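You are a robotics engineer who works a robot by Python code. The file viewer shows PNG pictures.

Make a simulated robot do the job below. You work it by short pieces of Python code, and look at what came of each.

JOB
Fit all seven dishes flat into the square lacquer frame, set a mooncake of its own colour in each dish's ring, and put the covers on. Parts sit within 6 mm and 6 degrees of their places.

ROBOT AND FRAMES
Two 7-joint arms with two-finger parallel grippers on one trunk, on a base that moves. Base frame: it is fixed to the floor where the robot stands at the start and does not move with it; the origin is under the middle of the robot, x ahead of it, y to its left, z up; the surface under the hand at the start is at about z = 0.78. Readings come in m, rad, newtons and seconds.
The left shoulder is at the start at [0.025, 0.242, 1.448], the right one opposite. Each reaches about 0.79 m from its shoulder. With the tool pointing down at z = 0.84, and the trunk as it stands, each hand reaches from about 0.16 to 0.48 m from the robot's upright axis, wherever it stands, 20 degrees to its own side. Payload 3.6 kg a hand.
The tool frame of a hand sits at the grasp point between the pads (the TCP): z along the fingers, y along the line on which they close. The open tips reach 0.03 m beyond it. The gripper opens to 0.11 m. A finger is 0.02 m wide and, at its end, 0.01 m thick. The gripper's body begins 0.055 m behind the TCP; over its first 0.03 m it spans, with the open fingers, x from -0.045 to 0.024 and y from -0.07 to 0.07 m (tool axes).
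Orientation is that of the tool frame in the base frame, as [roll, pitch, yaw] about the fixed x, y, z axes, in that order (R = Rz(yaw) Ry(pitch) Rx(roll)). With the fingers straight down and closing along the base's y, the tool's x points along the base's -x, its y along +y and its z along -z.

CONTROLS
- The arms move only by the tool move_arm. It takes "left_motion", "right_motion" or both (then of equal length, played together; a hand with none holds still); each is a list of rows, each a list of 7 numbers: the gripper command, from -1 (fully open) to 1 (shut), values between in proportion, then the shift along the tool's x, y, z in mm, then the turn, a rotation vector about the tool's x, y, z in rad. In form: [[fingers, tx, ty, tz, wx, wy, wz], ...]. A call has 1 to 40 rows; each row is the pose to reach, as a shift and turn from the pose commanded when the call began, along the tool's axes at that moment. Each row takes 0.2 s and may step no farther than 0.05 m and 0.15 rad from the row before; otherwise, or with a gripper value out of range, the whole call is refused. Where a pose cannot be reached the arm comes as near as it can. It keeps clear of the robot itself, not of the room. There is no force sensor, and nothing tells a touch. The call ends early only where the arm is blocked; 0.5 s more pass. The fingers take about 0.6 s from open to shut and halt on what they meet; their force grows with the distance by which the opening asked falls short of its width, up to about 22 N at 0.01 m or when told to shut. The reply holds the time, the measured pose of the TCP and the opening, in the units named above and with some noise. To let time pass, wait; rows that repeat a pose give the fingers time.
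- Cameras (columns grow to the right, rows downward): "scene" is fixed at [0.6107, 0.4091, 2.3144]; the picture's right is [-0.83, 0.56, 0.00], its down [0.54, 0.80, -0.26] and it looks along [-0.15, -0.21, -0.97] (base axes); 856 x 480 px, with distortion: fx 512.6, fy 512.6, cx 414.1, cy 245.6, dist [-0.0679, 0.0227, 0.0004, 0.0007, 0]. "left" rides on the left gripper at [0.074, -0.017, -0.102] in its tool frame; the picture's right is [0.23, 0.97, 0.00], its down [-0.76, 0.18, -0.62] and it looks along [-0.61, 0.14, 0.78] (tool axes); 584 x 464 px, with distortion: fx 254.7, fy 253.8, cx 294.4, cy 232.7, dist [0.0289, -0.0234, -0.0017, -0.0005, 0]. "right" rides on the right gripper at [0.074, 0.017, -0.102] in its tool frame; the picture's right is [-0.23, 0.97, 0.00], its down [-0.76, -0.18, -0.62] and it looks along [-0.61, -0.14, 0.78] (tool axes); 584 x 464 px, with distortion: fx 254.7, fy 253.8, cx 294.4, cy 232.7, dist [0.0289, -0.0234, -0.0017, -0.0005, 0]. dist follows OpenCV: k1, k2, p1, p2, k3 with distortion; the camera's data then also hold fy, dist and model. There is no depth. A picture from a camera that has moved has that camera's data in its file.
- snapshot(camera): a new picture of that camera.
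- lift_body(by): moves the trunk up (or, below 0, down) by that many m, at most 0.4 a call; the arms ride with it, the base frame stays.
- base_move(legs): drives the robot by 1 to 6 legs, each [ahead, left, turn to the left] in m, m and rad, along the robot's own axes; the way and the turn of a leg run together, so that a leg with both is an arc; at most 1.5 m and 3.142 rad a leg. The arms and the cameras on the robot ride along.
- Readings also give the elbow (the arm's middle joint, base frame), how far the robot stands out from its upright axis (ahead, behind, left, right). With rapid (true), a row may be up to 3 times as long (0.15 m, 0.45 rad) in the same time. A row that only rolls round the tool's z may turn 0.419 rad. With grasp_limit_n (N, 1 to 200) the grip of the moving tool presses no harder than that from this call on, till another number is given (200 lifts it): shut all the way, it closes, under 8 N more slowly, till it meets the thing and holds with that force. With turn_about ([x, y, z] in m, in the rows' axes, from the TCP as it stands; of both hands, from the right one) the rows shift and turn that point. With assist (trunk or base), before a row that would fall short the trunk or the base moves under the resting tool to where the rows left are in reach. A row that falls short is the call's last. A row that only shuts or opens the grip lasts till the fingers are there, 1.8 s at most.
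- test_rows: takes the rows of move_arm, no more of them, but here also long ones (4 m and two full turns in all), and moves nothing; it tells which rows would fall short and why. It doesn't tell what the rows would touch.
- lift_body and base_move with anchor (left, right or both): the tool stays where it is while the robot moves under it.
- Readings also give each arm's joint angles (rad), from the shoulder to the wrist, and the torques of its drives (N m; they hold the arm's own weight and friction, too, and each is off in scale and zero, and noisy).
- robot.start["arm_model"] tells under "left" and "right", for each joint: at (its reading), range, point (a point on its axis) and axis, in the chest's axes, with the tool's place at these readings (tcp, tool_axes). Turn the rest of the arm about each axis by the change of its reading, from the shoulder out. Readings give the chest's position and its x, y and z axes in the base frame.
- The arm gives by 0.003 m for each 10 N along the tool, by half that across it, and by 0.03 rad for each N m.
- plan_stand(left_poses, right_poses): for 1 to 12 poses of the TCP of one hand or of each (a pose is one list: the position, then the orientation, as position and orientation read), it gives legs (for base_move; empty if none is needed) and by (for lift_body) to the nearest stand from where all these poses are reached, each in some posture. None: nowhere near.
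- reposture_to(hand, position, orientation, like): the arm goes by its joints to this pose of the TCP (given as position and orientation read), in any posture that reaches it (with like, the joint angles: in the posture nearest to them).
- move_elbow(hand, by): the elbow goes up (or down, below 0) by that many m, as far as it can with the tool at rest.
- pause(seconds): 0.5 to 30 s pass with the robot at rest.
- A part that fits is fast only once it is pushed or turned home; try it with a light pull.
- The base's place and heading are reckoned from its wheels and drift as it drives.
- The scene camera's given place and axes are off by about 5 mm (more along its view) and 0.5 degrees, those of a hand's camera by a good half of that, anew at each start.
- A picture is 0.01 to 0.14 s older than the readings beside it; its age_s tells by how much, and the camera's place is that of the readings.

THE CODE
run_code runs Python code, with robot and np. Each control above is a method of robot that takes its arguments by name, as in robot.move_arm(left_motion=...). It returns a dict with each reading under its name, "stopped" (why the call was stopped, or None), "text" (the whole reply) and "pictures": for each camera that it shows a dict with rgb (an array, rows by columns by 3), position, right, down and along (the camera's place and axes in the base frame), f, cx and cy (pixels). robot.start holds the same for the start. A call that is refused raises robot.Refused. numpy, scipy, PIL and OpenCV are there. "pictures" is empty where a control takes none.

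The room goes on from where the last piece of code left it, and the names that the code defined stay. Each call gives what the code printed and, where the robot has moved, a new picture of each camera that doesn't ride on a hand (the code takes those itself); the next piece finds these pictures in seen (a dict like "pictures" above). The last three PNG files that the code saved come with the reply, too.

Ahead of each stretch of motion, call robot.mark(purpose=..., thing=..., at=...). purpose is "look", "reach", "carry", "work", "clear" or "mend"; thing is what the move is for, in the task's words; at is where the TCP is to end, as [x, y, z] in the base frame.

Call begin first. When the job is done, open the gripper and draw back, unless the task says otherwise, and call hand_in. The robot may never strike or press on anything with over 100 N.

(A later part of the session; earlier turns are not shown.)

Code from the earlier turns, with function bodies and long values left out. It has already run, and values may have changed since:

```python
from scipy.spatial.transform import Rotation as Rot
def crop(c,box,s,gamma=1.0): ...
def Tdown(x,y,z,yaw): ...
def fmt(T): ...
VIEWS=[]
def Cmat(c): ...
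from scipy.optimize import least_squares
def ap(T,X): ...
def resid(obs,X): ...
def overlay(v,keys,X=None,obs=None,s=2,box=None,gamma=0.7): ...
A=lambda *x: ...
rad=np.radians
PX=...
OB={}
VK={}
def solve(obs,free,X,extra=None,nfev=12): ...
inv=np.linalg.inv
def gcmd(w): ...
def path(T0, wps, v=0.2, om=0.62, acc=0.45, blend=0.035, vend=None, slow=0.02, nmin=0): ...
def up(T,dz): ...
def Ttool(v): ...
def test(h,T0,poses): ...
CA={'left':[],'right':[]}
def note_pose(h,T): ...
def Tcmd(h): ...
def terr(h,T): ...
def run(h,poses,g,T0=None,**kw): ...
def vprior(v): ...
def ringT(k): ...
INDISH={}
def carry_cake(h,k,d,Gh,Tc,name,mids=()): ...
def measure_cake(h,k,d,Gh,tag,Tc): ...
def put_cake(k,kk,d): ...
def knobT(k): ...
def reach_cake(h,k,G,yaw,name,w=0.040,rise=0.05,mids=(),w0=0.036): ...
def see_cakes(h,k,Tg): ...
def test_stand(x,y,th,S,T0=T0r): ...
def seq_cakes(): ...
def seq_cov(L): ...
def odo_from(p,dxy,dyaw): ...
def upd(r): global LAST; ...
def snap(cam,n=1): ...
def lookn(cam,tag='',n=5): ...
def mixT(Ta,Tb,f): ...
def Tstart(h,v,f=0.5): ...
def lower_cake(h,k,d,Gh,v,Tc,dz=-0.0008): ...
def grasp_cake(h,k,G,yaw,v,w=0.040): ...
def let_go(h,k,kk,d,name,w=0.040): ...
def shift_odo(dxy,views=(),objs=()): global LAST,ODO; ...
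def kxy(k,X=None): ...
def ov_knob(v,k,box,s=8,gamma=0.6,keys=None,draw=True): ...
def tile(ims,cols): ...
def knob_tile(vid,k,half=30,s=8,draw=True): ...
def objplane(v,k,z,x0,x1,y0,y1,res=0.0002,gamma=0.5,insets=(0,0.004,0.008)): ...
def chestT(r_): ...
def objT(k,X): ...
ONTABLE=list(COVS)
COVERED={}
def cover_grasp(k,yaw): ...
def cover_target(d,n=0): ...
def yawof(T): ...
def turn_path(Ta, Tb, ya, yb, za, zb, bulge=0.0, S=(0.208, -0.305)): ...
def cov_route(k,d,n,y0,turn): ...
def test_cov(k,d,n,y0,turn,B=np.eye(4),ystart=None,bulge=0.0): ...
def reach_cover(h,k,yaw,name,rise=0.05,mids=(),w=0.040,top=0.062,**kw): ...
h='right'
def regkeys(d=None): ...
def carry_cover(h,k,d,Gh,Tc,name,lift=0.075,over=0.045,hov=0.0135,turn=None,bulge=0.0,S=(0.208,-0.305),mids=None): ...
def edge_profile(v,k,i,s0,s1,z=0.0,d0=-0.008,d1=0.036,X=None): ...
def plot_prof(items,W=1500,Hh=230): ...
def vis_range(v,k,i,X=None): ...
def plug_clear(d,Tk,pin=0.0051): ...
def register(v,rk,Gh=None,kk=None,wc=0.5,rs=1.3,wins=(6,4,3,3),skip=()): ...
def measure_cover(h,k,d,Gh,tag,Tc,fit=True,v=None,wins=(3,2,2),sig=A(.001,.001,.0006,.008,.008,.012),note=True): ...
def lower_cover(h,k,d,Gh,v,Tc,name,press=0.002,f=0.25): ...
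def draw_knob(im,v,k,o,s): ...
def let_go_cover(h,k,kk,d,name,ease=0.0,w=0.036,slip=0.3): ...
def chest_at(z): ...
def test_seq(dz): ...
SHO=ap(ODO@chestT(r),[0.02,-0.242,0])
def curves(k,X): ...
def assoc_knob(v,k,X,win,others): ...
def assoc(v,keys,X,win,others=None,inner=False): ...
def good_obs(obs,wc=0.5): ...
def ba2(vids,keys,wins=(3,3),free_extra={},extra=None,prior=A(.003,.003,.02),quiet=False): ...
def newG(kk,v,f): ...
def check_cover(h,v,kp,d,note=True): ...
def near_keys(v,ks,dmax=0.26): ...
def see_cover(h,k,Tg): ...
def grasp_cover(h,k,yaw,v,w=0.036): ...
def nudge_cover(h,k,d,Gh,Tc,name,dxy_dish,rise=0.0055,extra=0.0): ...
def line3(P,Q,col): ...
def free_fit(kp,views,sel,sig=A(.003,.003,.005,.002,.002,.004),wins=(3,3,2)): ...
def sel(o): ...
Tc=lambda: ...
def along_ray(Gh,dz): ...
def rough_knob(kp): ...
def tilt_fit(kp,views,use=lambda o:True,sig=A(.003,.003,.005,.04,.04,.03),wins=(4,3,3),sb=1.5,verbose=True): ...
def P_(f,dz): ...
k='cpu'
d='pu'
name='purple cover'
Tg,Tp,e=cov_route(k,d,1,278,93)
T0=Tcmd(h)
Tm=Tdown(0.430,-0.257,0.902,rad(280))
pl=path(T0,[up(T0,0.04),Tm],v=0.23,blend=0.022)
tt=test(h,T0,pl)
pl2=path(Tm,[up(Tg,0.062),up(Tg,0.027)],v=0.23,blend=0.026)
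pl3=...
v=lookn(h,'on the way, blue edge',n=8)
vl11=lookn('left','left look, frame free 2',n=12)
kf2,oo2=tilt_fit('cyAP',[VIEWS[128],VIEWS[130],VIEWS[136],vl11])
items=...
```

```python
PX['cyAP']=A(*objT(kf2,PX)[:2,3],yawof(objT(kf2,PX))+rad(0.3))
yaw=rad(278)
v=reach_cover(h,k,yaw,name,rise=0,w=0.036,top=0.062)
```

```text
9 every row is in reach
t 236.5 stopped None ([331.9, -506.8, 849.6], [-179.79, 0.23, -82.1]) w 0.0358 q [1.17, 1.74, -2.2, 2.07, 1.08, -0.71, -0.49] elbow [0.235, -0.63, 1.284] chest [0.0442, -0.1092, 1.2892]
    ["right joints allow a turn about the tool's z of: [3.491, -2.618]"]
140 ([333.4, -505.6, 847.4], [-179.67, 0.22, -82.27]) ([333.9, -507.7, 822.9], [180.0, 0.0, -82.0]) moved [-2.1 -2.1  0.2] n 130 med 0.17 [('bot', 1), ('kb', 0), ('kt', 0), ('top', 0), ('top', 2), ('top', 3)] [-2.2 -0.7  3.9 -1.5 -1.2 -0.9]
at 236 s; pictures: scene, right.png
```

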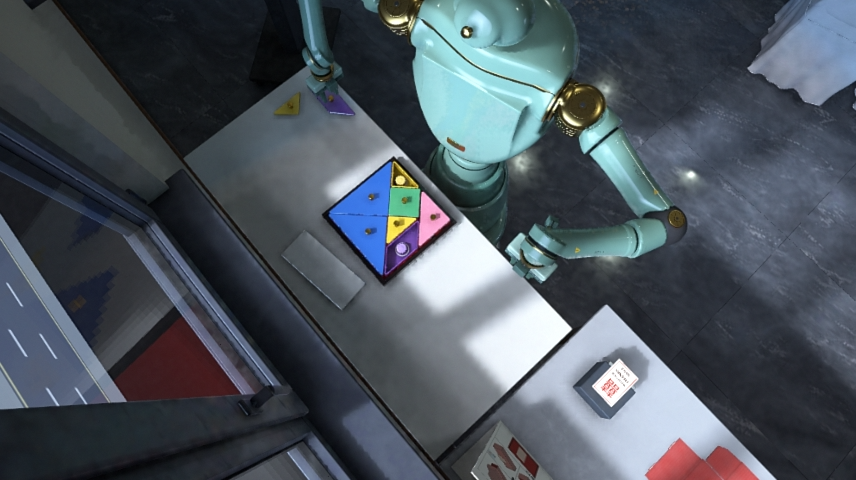

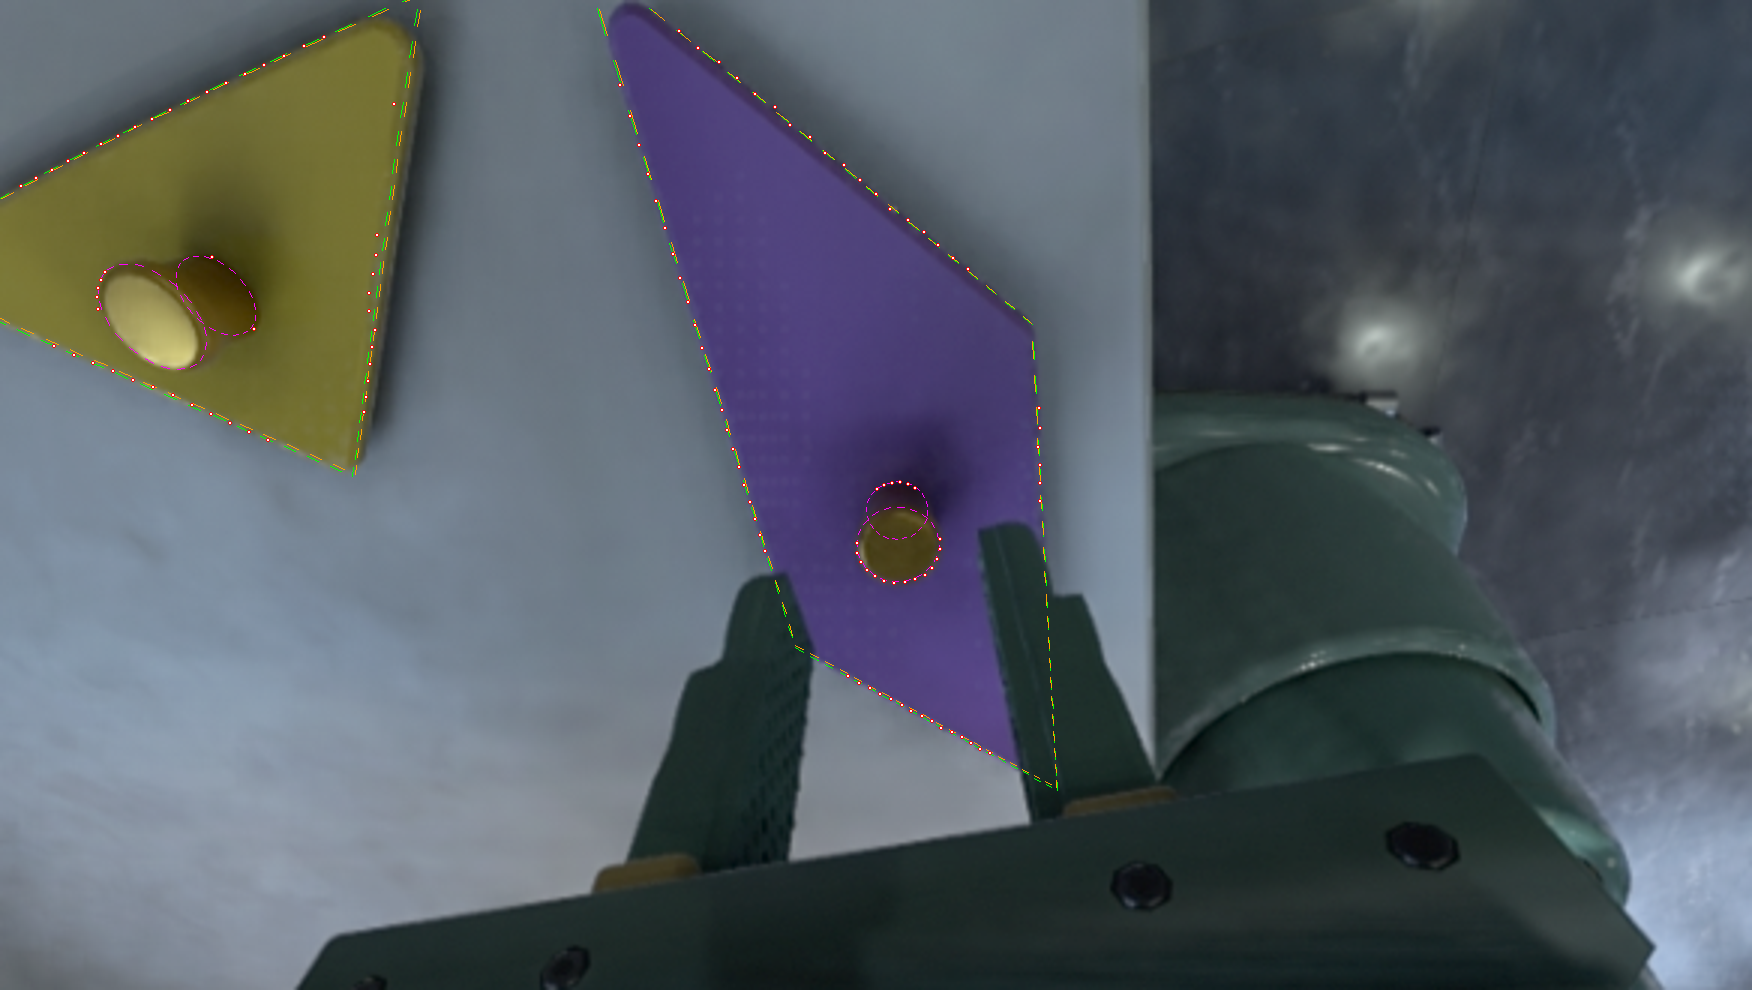

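```python
def refit_table(v,k,dz=0.0):
    vid='view%d'%v['id']; PX[vid]=vprior(v); p0=PX[k].copy(); gc0=PX['gc'].copy()
    if dz: PX[vid][:3]+=Cmat(v)[:3,:3].T@A(0,0,dz)
    for win in (6,4,3,2):
        obs=assoc(v,[k],PX,win,others=[k]); sd=solve(obs,{k:(p0,A(.005,.005,.03)),'gc':(gc0,A(.001))},PX,nfev=5)
    print('refit',v['id'],fmt(Ttool(v)),'moved',((PX[k]-p0)*[1000,1000,57.3]).round(1),'gc',PX['gc']*1000,[(o['key'],len(r_),round(float(np.median(r_)),2)) for o,r_ in zip(obs,resid(obs,PX))])
    gc=PX['gc'].copy(); PX['gc']=gc0; return gc,obs
CA[h].pop(); gc,obs=refit_table(v,k,-0.0005); note_pose(h,Ttool(v))
T0=Tstart(h,v,0.35); Tg=cover_grasp(k,yaw); print(fmt(T0),fmt(Tg))
pl=path(T0,[up(Tg,0.016),Tg],v=0.07,blend=0.004,vend=0.04)
r=run(h,pl+[Tg],[gcmd(0.036)]*len(pl)+[1],T0,grasp_limit_n=18)
v=lookn(h,'grip '+k,n=8); VK[v['id']]=list(ONTABLE)+['F']
gc,obs=refit_table(v,k,-0.0005); ONTABLE.remove(k); Tt=Ttool(v); note_pose(h,Tt); Gh=inv(objT(k,PX))@Tt
print('Gh',fmt(Gh),'knob in tool',(ap(inv(Gh),np.r_[kxy(k),0.026])*1000).round(1),terr(h,Tt))
overlay(v,[k],obs=obs,s=3,box=(0,0,584,330),gamma=0.6).save('grip.png'); vgp=v
tile([crop(VIEWS[i],(270,175,330,235),8,0.6) for i in (123,112,132,v['id'])],4).save('c.png')
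```

```text
refit 140 ([331.3, -507.1, 849.7], [-179.77, 0.16, -82.27]) moved [-2.1 -0.6 -0.1] gc [0.73143397] [(('top', 0), 6, 0.25), (('top', 2), 23, -0.03), (('top', 3), 15, 0.1), (('bot', 1), 18, -0.08), (('kt', 0), 14, -0.5), (('kb', 0), 6, -0.0)]
([332.1, -507.3, 849.8], [-179.85, 0.11, -82.18]) ([329.7, -510.4, 822.9], [180.0, 0.0, -82.0])
t 238.9 stopped None ([330.3, -511.1, 823.5], [179.91, -0.23, -81.98]) w 0.0169 q [1.14, 1.65, -2.26, 1.99, 0.98, -0.62, -0.4] elbow [0.258, -0.622, 1.271] chest [0.0447, -0.1091, 1.2892]
    ["right joints allow a turn about the tool's z of: [3.491, -2.618]"]
refit 141 ([329.5, -511.0, 823.0], [179.74, -0.22, -82.04]) moved [-0.4  0.1  0.5] gc [0.67451434] [(('top', 2), 20, -0.02), (('top', 3), 3, 0.05), (('bot', 1), 18, 0.02), (('kt', 0), 3, -0.51), (('kb', 0), 5, -0.24)]
Gh ([0.8, 0.2, 43.3], [179.74, -0.22, 2.87]) knob in tool [-0.9  0.1 17.3] ('track err', [-1.4, -0.3, -0.1, -2.3, 1.6, -3.2])
at 239 s; pictures: scene, grip.png, c.png
```

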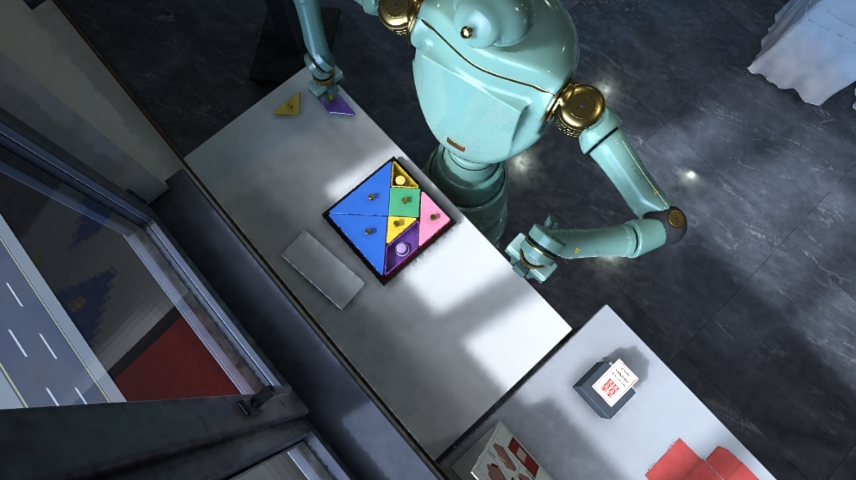

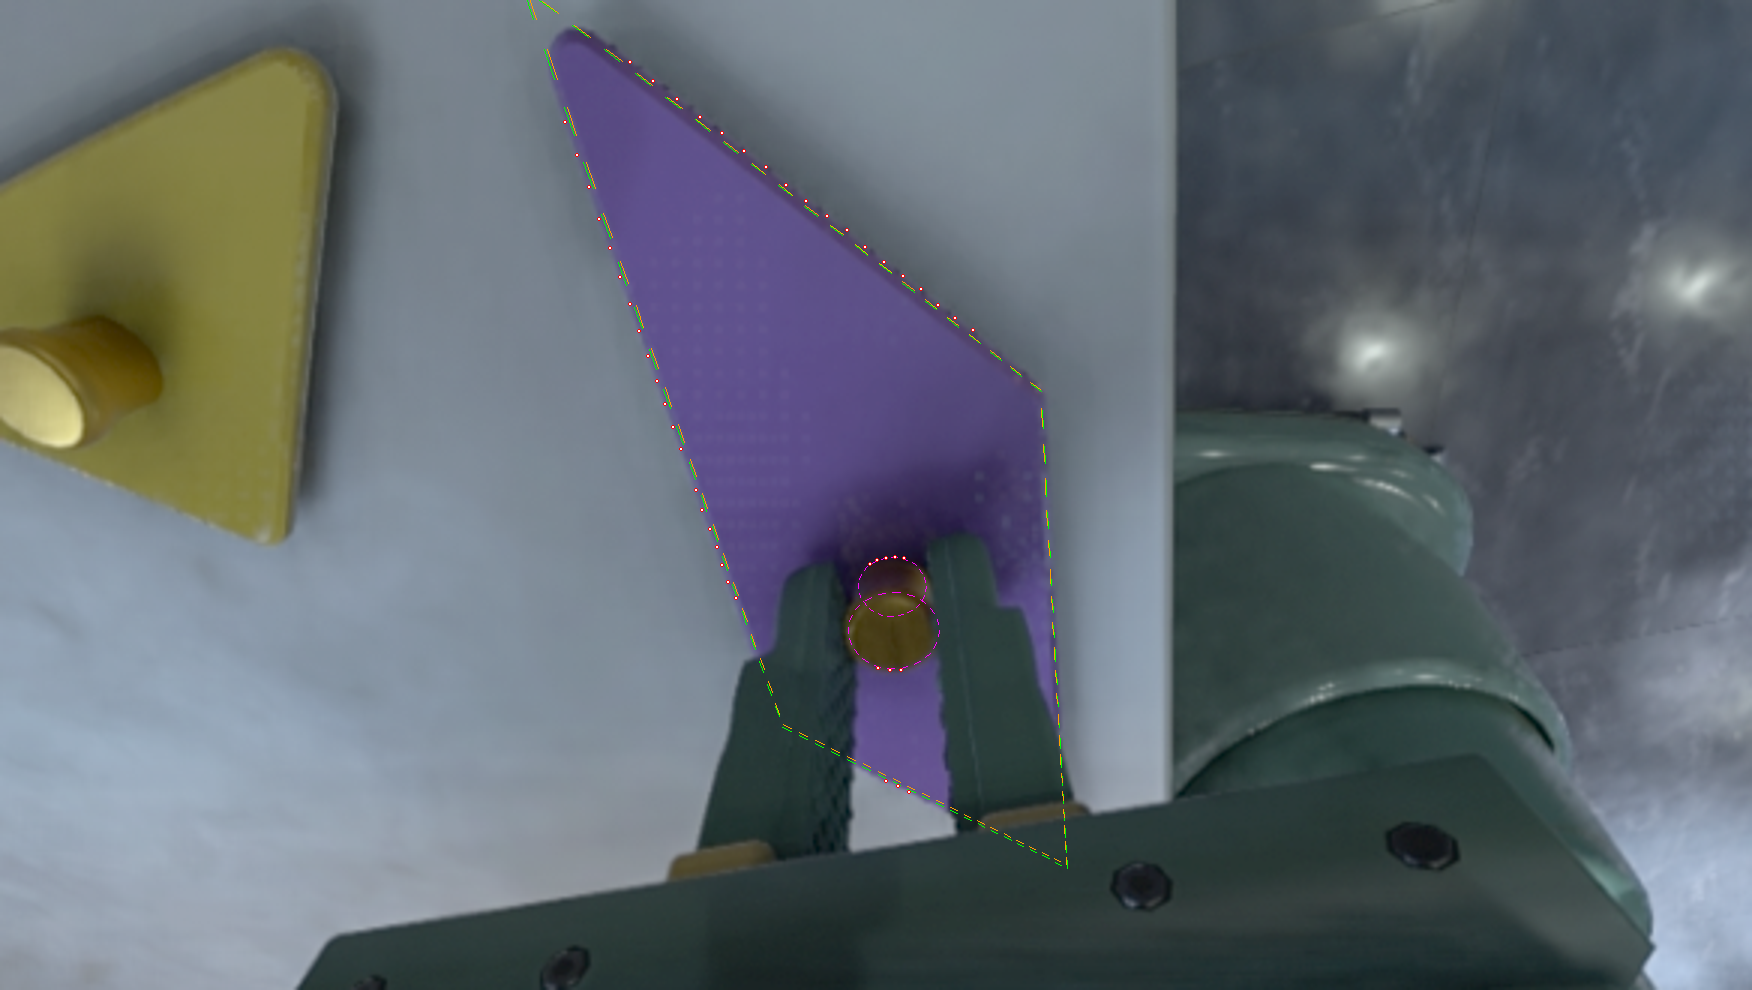

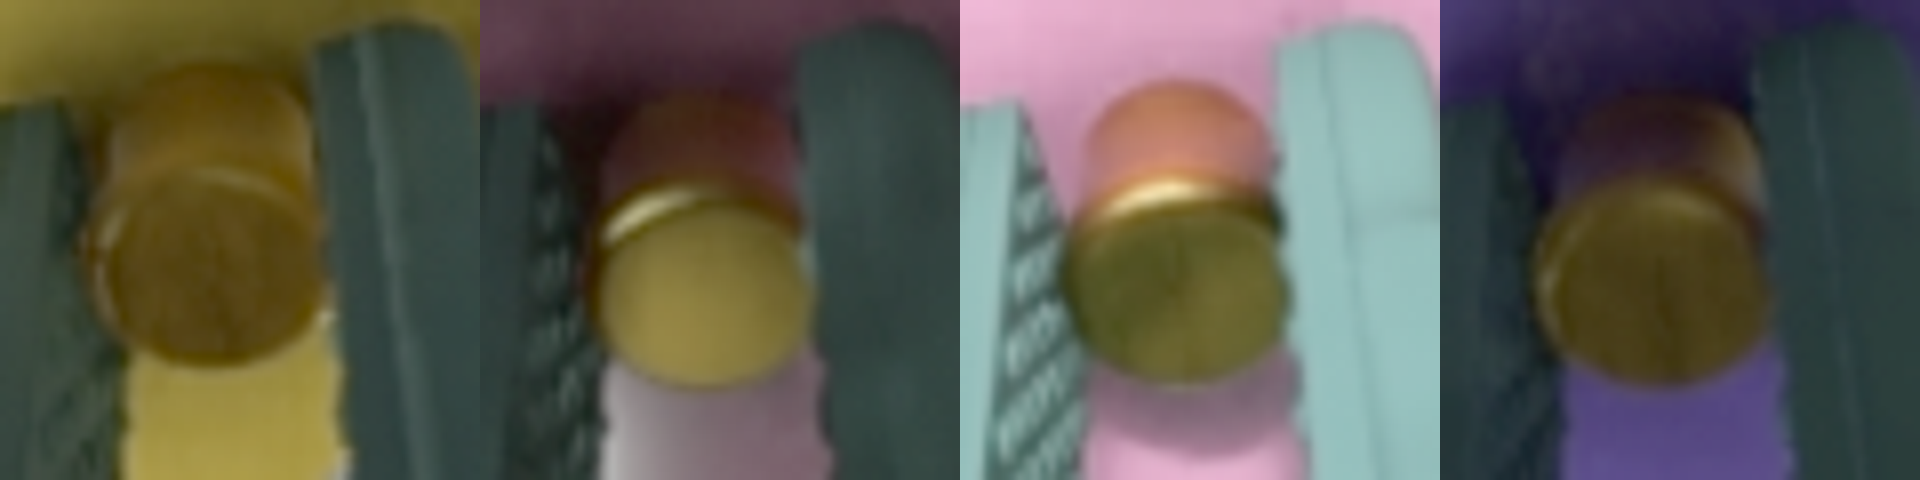

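```python
PX['gc'][0]=0.0009
Tc=lambda: cover_target(d,1)
v,kk=carry_cover(h,k,d,Gh,Tc,name,lift=0.08,over=0.043,hov=0.0095,bulge=0.04,S=SHO[:2])
vl12=lookn('left','left look, hover pu',n=12); VK[vl12['id']]=regkeys()+[kk]
obs,sd=register(vl12,['F','cpkP'],None,None,0.7,3.0); slip=PX[kk].copy(); PX[kk][:]=0
overlay(vl12,['puP',kk],obs=obs,s=9,box=(0,20,160,210),gamma=0.6).save('a.png')
```

```text
19 92 every row is in reach
t 243.0 stopped None ([422.8, 54.9, 871.8], [179.79, -0.4, 10.38]) w 0.0169 q [1.22, 0.09, -1.72, 1.28, 1.64, -1.53, -1.23] elbow [0.418, -0.224, 1.153] chest [0.0448, -0.1078, 1.2882]
    ["right joints allow a turn about the tool's z of: [4.189, -1.745]"]
view 142 n 169 med 0.21 corr [ 0.1 -0.8 -0.   1.4  0.2 -2.3] sd [0.2 0.2 0.2 1.2 1.  0.7] own rim pts 0
  without slip ([0.2, -1.5, 12.0], [0.15, -0.23, 0.03]) slip in hand [ 0.5  0.1  1.  -0.  -0.2 -0.3] n 55 [('bot', 1), ('kb', 0), ('kt', 0), ('top', 0), ('top', 2), ('top', 3)]
  cover off target ([0.8, -1.4, 13.0], [0.13, -0.45, -0.23]) plug play / corner height over rim ([2.8, 2.7, -0.0, -0.4], [8.9, 9.8, 10.4, 9.5]) ('track err', [0.3, -1.6, 2.3, 2.9, -3.5, 0.6])
at 243 s; pictures: scene, right.png, grip.png, a.png
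```

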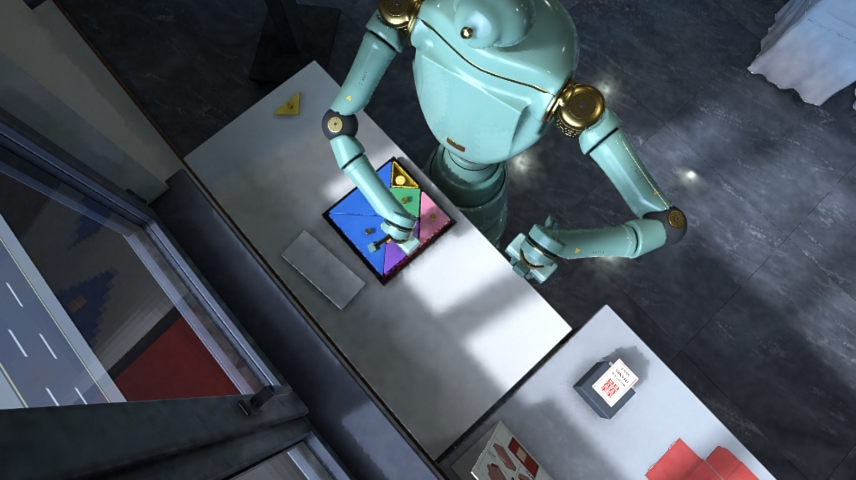

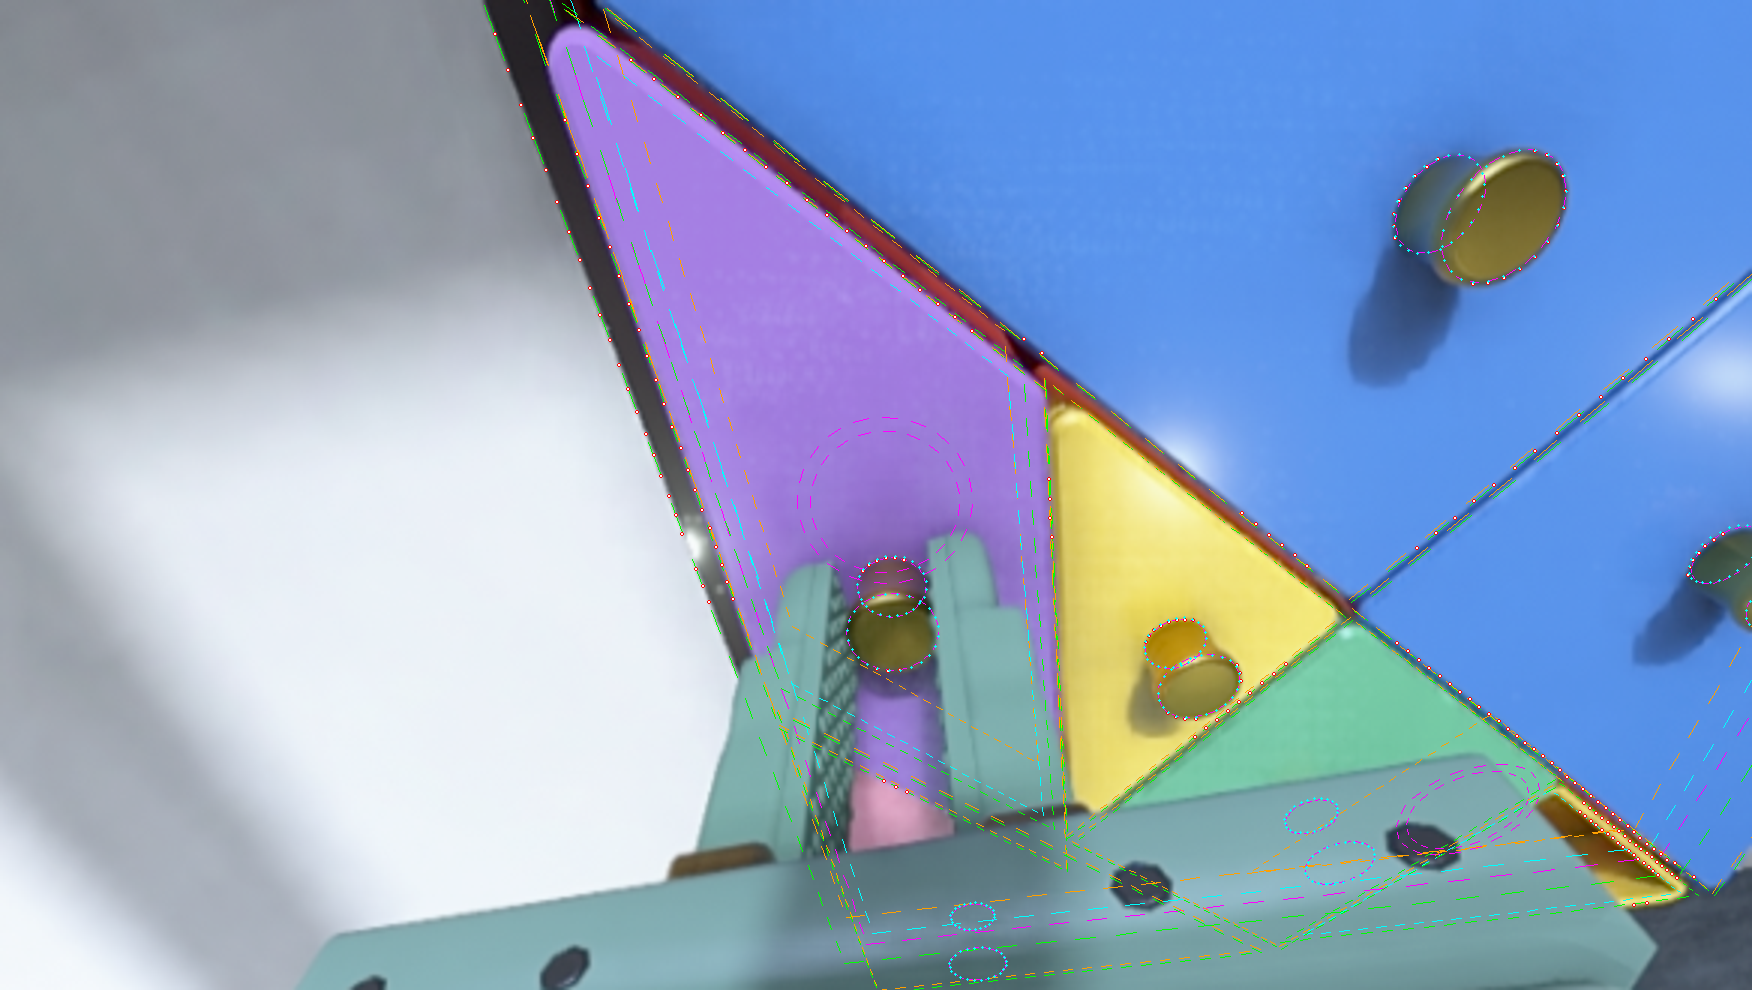

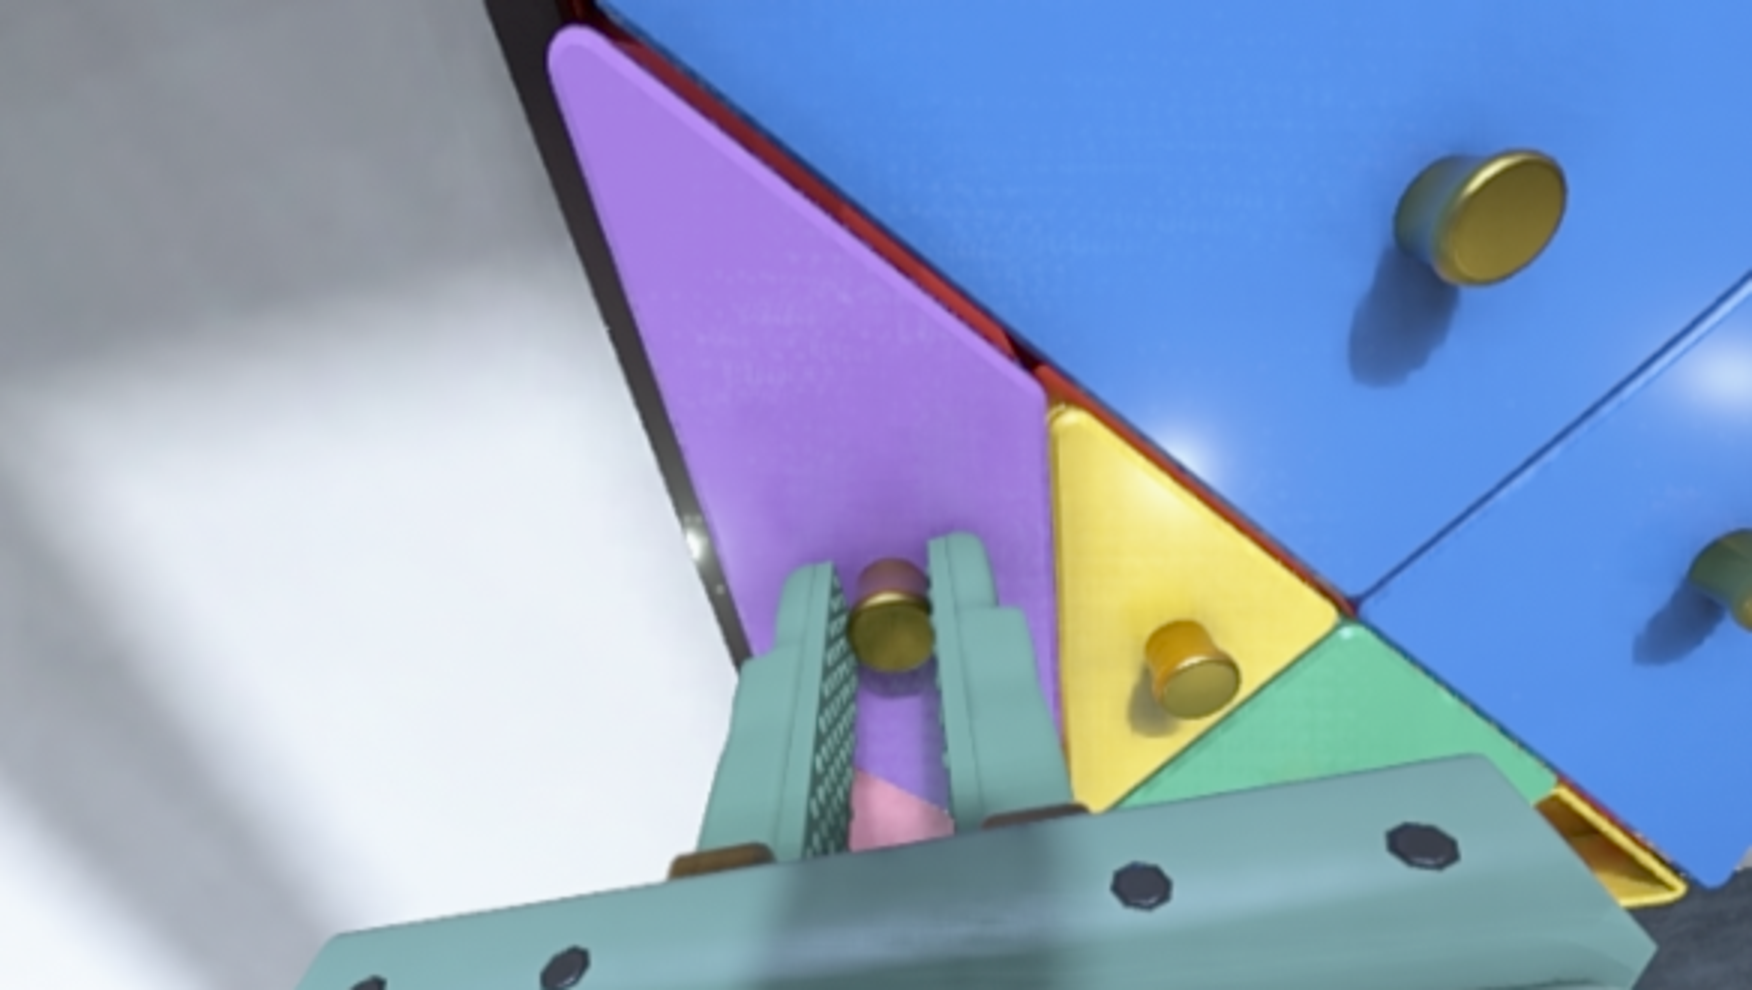

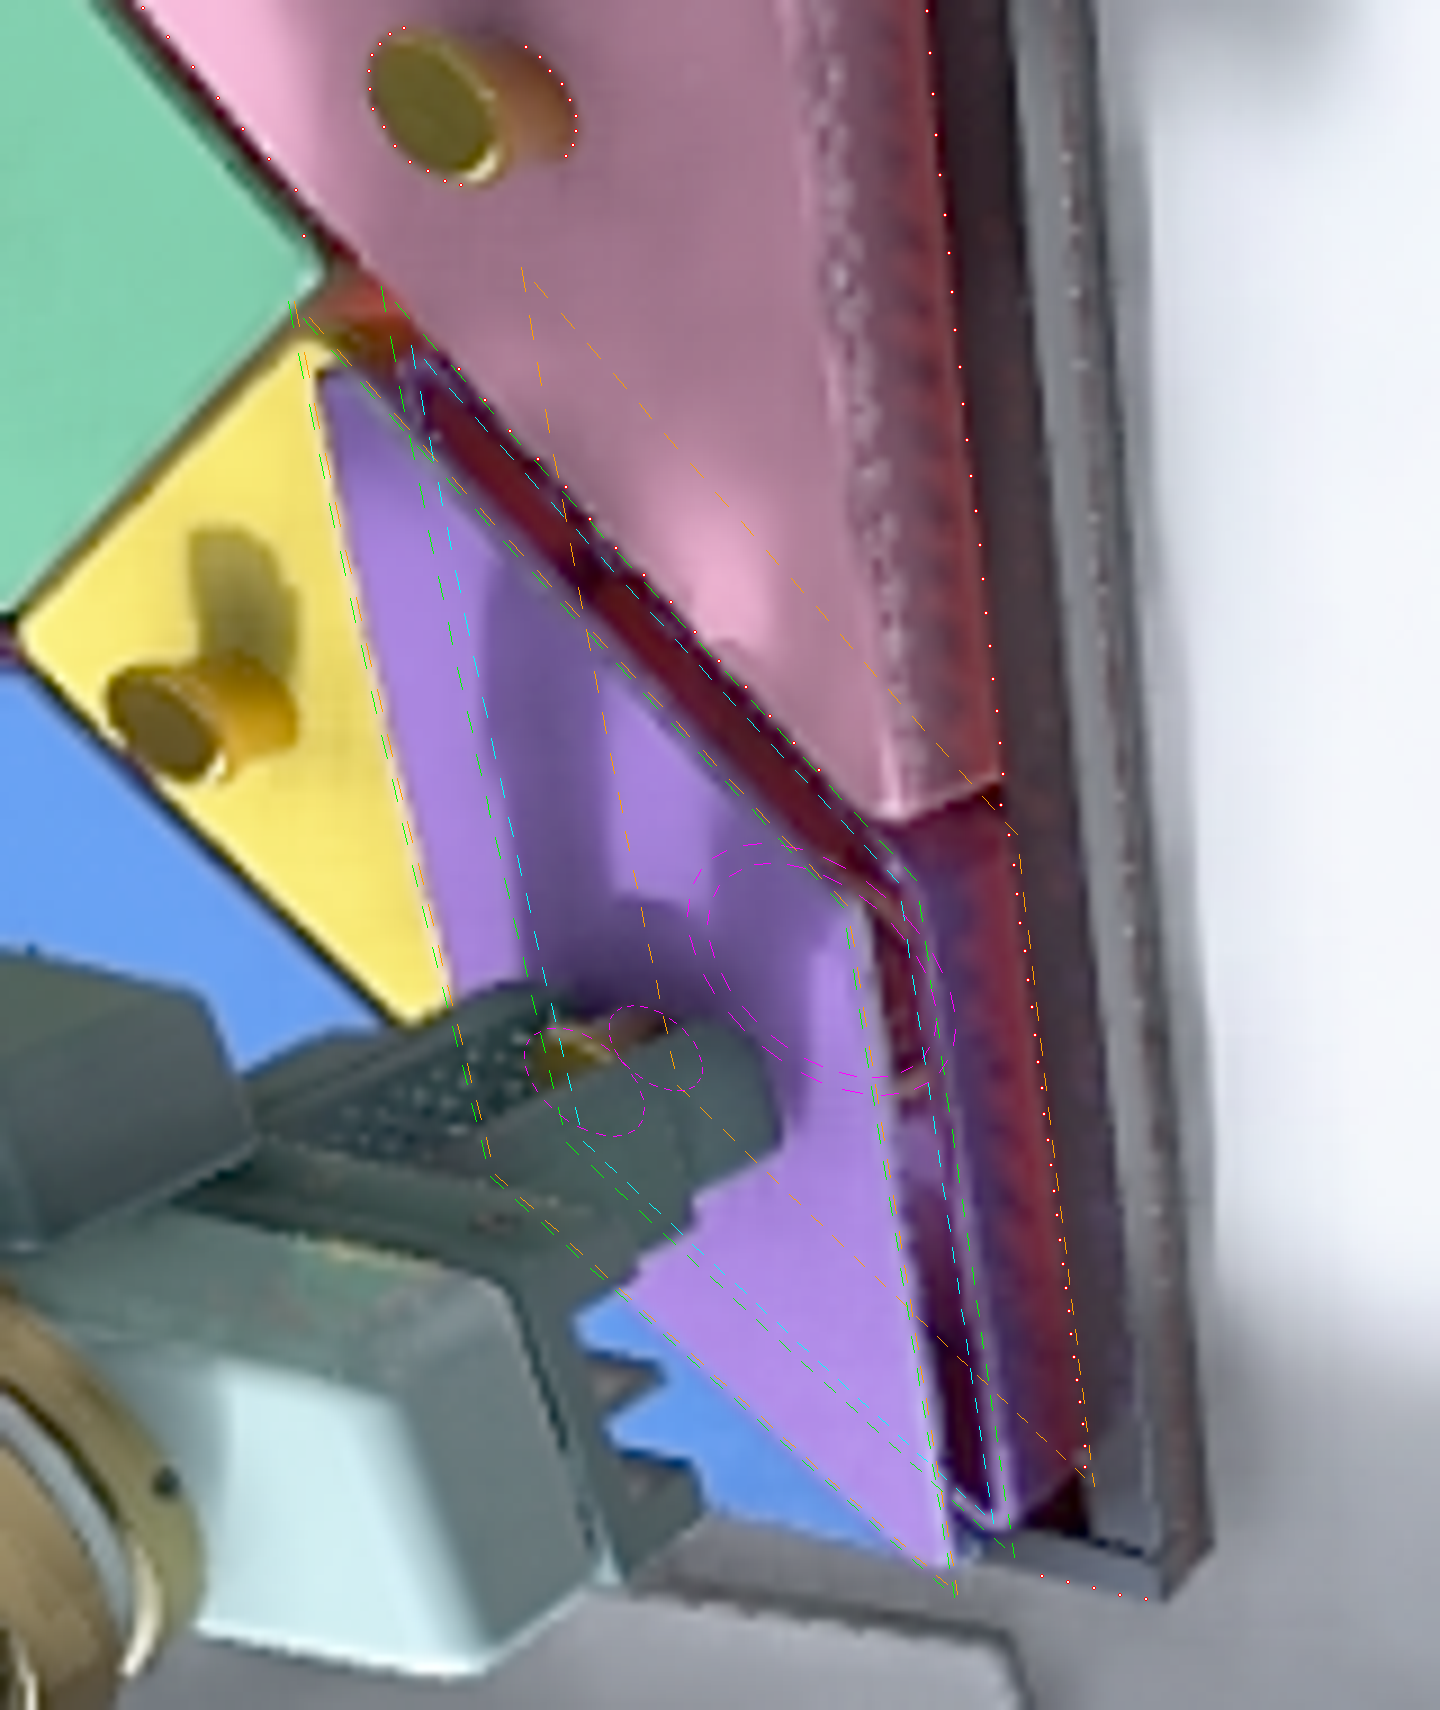

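```python
p_old={j:PX[j].copy() for j in ['puP','cyAP','cbBP','cbAP','cgrP','cpkP','y1P']}
VKsave={i:list(VK[i]) for i in VK}
for i in (124,128,130,131,121): VK[i]=[j for j in VK[i] if j!='cpkP']
obs,sd=ba2([124,128,130,136,137,139,121,142],['puP','cyAP','cbBP','cbAP','cgrP','cpkP','y1P'],wins=(3,2),prior=A(.001,.001,.008))
for j in p_old: print(j,((PX[j]-p_old[j])*[1000,1000,57.3]).round(2),(sd[j]*[1000,1000,57.3]).round(2))
for i in VKsave: VK[i]=VKsave[i]
obs,sd=register(vl12,['F','cpkP','cyAP'],None,None,0.7,3.0)
OB[kk]['T0']=Ttool(v)@inv(Gh); PX[kk][:]=0
print('without slip',fmt(inv(Tc())@objT(kk,PX)))
def held_fit(kk,views,use=lambda o:True,sig=A(.0015,.0007,.002,.005,.005,.008),wins=(3,3,2),sb=0.6):
    PX[kk][:]=0
    for win in wins:
        oo=[o for w in views for o in assoc(w,[kk],PX,win,others=[kk]) if use(o)]
        def f(x):
            PX[kk]=x[:6].copy(); out=[]
            for o,r_ in zip(oo,resid(oo,PX)):
                b=(x[6] if o['v']['cam']=='right' else x[7]) if o['key'][0] in('top','bot') else 0
                out.append((r_-b)/0.5/np.sqrt(max(len(r_)/4,1)))
            return np.r_[np.concatenate(out),x[:6]/sig,x[6:]/sb]
        s_=least_squares(f,np.r_[PX[kk],0,0],x_scale=np.r_[sig,1,1],loss='soft_l1'); f(s_.x)
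    cov=np.linalg.inv(s_.jac.T@s_.jac); u=A(1000,1000,1000,57.3,57.3,57.3,1,1)
    print('slip',(s_.x*u).round(1),'sd',(np.sqrt(np.diag(cov))*u).round(1),'\n   off target',fmt(inv(Tc())@objT(kk,PX)),plug_clear(d,objT(kk,PX)))
    for o,r_ in zip(oo,resid(oo,PX)): print('    ',o['v']['id'],o['key'],len(r_),np.round([np.median(r_[:3]),np.median(r_),np.median(r_[-3:])],1))
    return oo
oo=held_fit(kk,[v,vl12],use=lambda o: not(o['v']['cam']=='left' and o['key'][0] in('kt','kb')))
overlay(vl12,['puP',kk],obs=[o for o in oo if o['v'] is vl12],s=9,box=(0,40,160,210),gamma=0.6).save('a.png')
```

```text
view 124 249 med 0.19 [ 0.2 -0.7 -1.8 -0.5  2.1  0.6]
view 128 237 med 0.19 [-1.  -2.1 -0.7 -0.1  3.1  1.4]
view 130 173 med 0.13 [ 1.  -0.7 -1.1  0.1 -0.8  0.7]
view 136 188 med 0.17 [-0.1 -1.3 -0.7 -0.1 -0.8  0.8]
view 137 271 med 0.13 [ 1.1  1.2 -1.   1.9 -1.4 -2.7]
view 139 322 med 0.17 [ 1.1  1.3 -1.6  1.9 -0.7 -2.6]
view 121 314 med 0.19 [ 1.1  0.5 -2.5 -1.   0.2 -1.3]
view 142 185 med 0.20 [-0.3 -0.5 -0.   2.   1.1  0. ]
puP [0.04 0.41 0.07] [0.13 0.07 0.05]
cyAP [-0.3   0.28 -0.49] [0.15 0.09 0.1 ]
cbBP [-0.23 -0.29 -0.24] [0.14 0.1  0.06]
cbAP [-1.05 -0.47  0.03] [0.17 0.13 0.07]
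cgrP [-0.83 -0.33  0.05] [0.14 0.12 0.14]
cpkP [-0.78  0.11 -0.01] [0.16 0.11 0.11]
y1P [-1.27 -0.81 -0.26] [0.16 0.16 0.15]
without slip ([0.1, -1.7, 12.1], [0.02, -0.24, -0.11])
slip [ 0.2  0.2  0.2 -0.1  0.  -0.2 -0.3  0.1] sd [0.2 0.1 0.2 0.3 0.2 0.1 0.2 0.1] 
   off target ([0.3, -1.5, 12.3], [-0.09, -0.24, -0.32]) ([2.8, 2.3, -0.2, -0.2], [8.6, 9.1, 9.3, 8.8])
     142 ('top', 0) 4 [-0.2 -0.3 -0.4]
     142 ('top', 2) 21 [-0.4 -0.3 -0.2]
     142 ('top', 3) 3 [-0.2 -0.2 -0.2]
     142 ('bot', 1) 18 [-0.5 -0.5 -0.4]
     142 ('kt', 0) 3 [-0.5 -0.5 -0.5]
     142 ('kb', 0) 6 [0. 0. 0.]
     143 ('top', 0) 22 [0.3 0.3 0.4]
     143 ('top', 1) 14 [0.2 0.1 0.1]
     143 ('bot', 2) 24 [-0.  -0.2 -0.9]
     143 ('bot', 3) 12 [-0.   1.   1.2]
at 243 s; pictures: a.png
```

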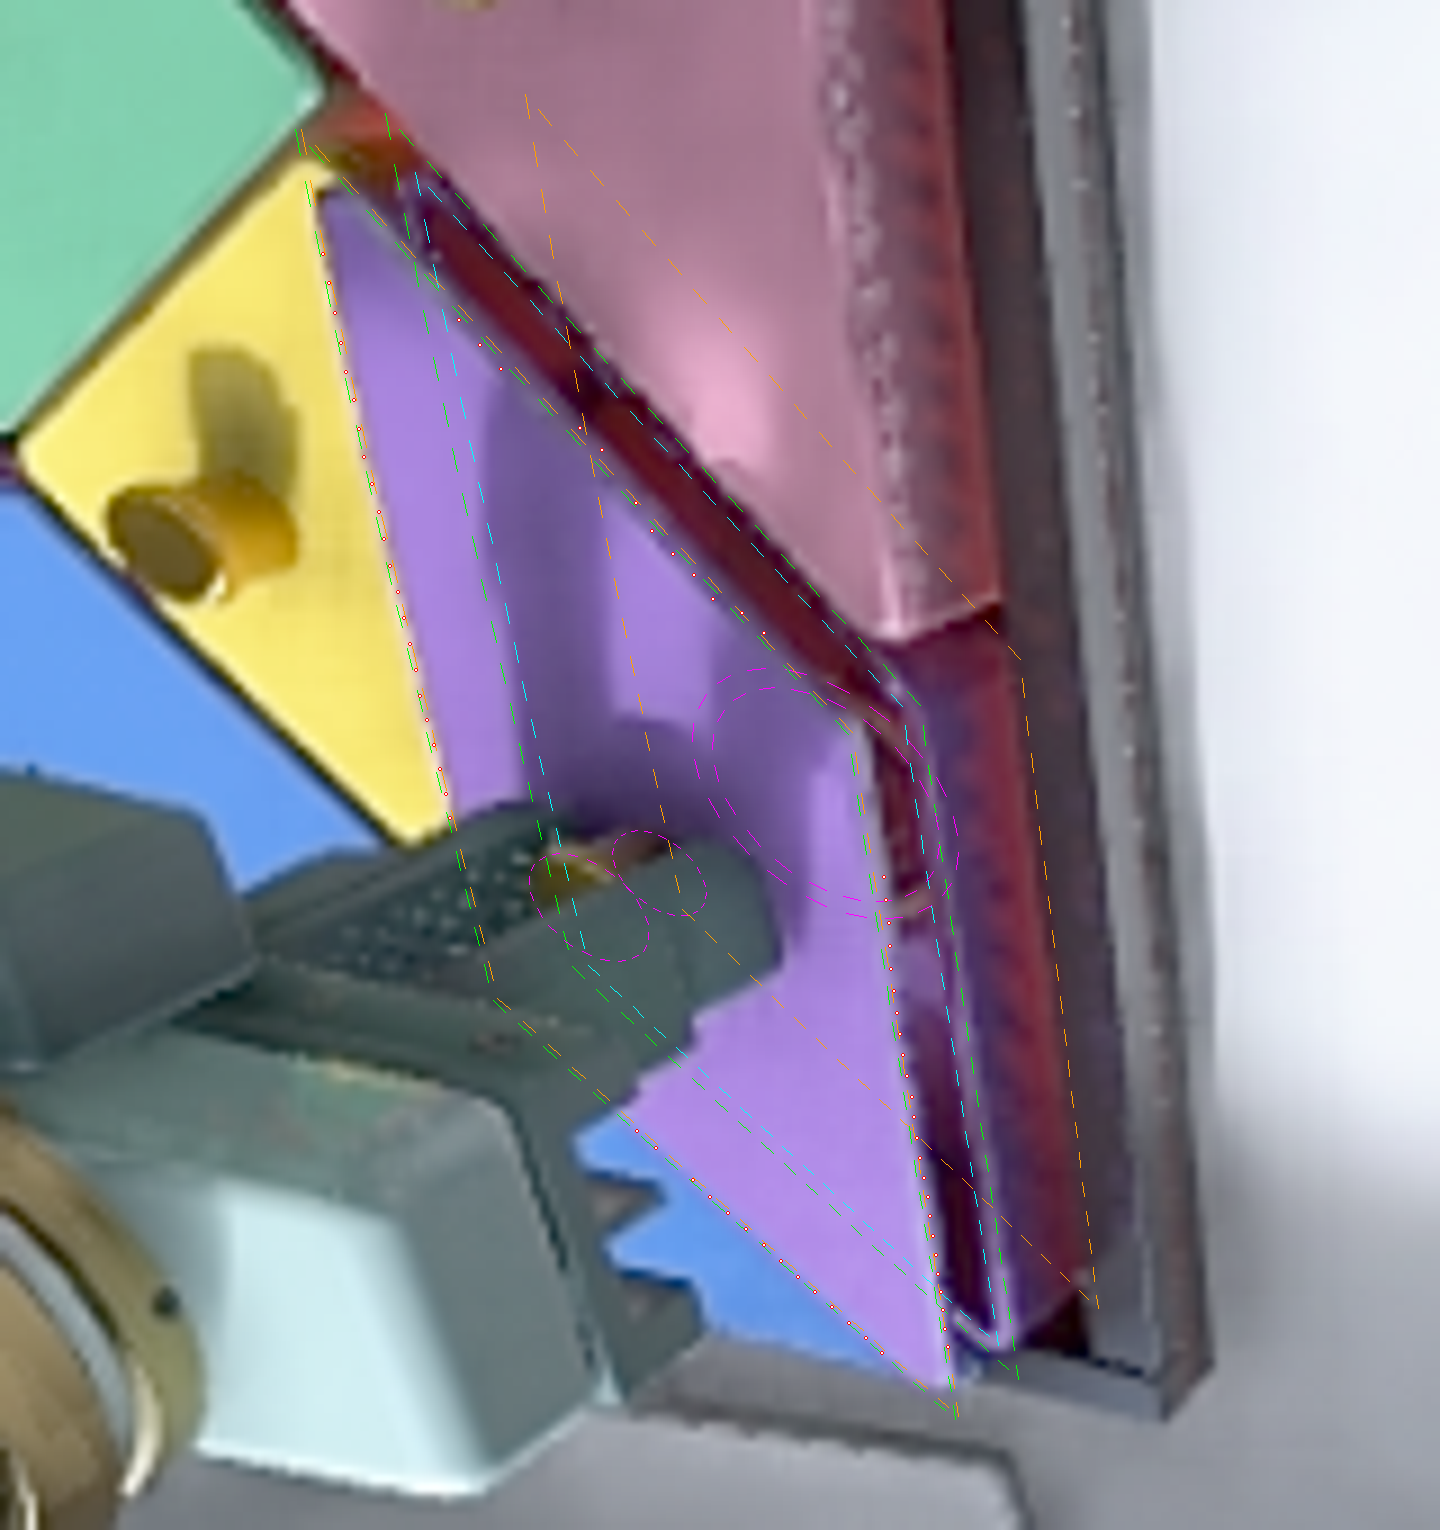

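```python
Gh=newG(kk,v,1.0)
def aim_flat(h,v,Gh,Tc,f):
    # start pose and seat pose; only place and heading are corrected, not the tilt
    T0=Tstart(h,v,f); Tk=T0@inv(Gh); Tw=Tc(); c=np.r_[kxy(k),0.0]
    dy=(yawof(Tw)-yawof(Tk)+np.pi)%(2*np.pi)-np.pi; Tk2=Tk.copy(); Tk2[:3,:3]=Rot.from_euler('z',dy).as_matrix()@Tk[:3,:3]
    Tk2[:3,3]+=ap(Tw,c)-ap(Tk2,c); return T0,Tk2@Gh
T0,Tp=aim_flat(h,v,Gh,Tc,0.15); print(fmt(T0),fmt(Tp))
robot.mark(purpose='work',thing=name,at=up(Tp,-0.002)[:3,3].tolist())
def mid_(Ta,Tb,f,z): T=mixT(Ta,Tb,f); T[2,3]=z; return T
r=run(h,[mid_(T0,Tp,0.7,T0[2,3]-0.003),up(Tp,0.0058)],1,T0)
vh=v; v,kk=measure_cover(h,k,d,Gh,'low hover pu',Tc,fit=False)
vl13=lookn('left','left look, low hover pu',n=12); VK[vl13['id']]=regkeys()+[kk]
obs,sd=register(vl13,['F','cpkP','cyAP'],None,None,0.7,3.0)
oo=held_fit(kk,[v,vl13],use=lambda o: not(o['v']['cam']=='left' and o['key'][0] in('kt','kb')))
overlay(vl13,['puP',kk],obs=[o for o in oo if o['v'] is vl13],s=9,box=(0,40,160,210),gamma=0.6).save('a.png')
```

```text
([423.9, 53.9, 872.5], [179.76, -0.43, 10.29]) ([423.5, 55.2, 860.5], [179.76, -0.43, 10.6])
t 243.7 stopped None ([423.8, 57.4, 865.8], [179.79, -0.34, 10.83]) w 0.0169 q [1.21, 0.08, -1.72, 1.25, 1.63, -1.52, -1.25] elbow [0.413, -0.219, 1.151] chest [0.0449, -0.1078, 1.2882]
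    ["right joints allow a turn about the tool's z of: [4.189, -1.745]"]
view 144 n 168 med 0.21 corr [-0.1 -0.2 -0.8  1.  -0.   0. ] sd [0.2 0.2 0.2 1.2 1.  0.7] own rim pts 0
  without slip ([0.1, 0.6, 6.0], [-0.11, -0.14, 0.15]) slip in hand [0. 0. 0. 0. 0. 0.] n 0 []
  cover off target ([0.1, 0.6, 6.0], [-0.11, -0.14, 0.15]) plug play / corner height over rim ([0.7, 1.2, 1.8, 1.8], [2.5, 2.8, 2.8, 2.5]) ('track err', [0.3, -0.5, 2.1, -0.2, -2.2, 2.0])
slip [-0.1 -0.   0.2 -0.1  0.1 -0.  -0.4 -0. ] sd [0.2 0.1 0.2 0.3 0.2 0.1 0.2 0.1] 
   off target ([0.1, 0.5, 6.2], [-0.23, -0.05, 0.14]) ([0.8, 1.2, 1.8, 1.8], [2.9, 3.0, 2.8, 2.7])
     144 ('top', 0) 4 [-0.4 -0.4 -0.4]
     144 ('top', 2) 21 [-0.5 -0.3 -0.2]
     144 ('bot', 1) 18 [-0.5 -0.4 -0.4]
     144 ('kt', 0) 3 [-0.3 -0.3 -0.3]
     144 ('kb', 0) 6 [ 0. -0. -0.]
     145 ('top', 0) 21 [0.4 0.1 0.1]
     145 ('top', 1) 15 [0.1 0.1 0.1]
     145 ('bot', 2) 25 [-0.2 -0.2 -0.6]
     145 ('bot', 3) 11 [-0.2  0.3  0.2]
at 244 s; pictures: scene, right.png, grip.png, a.png
```

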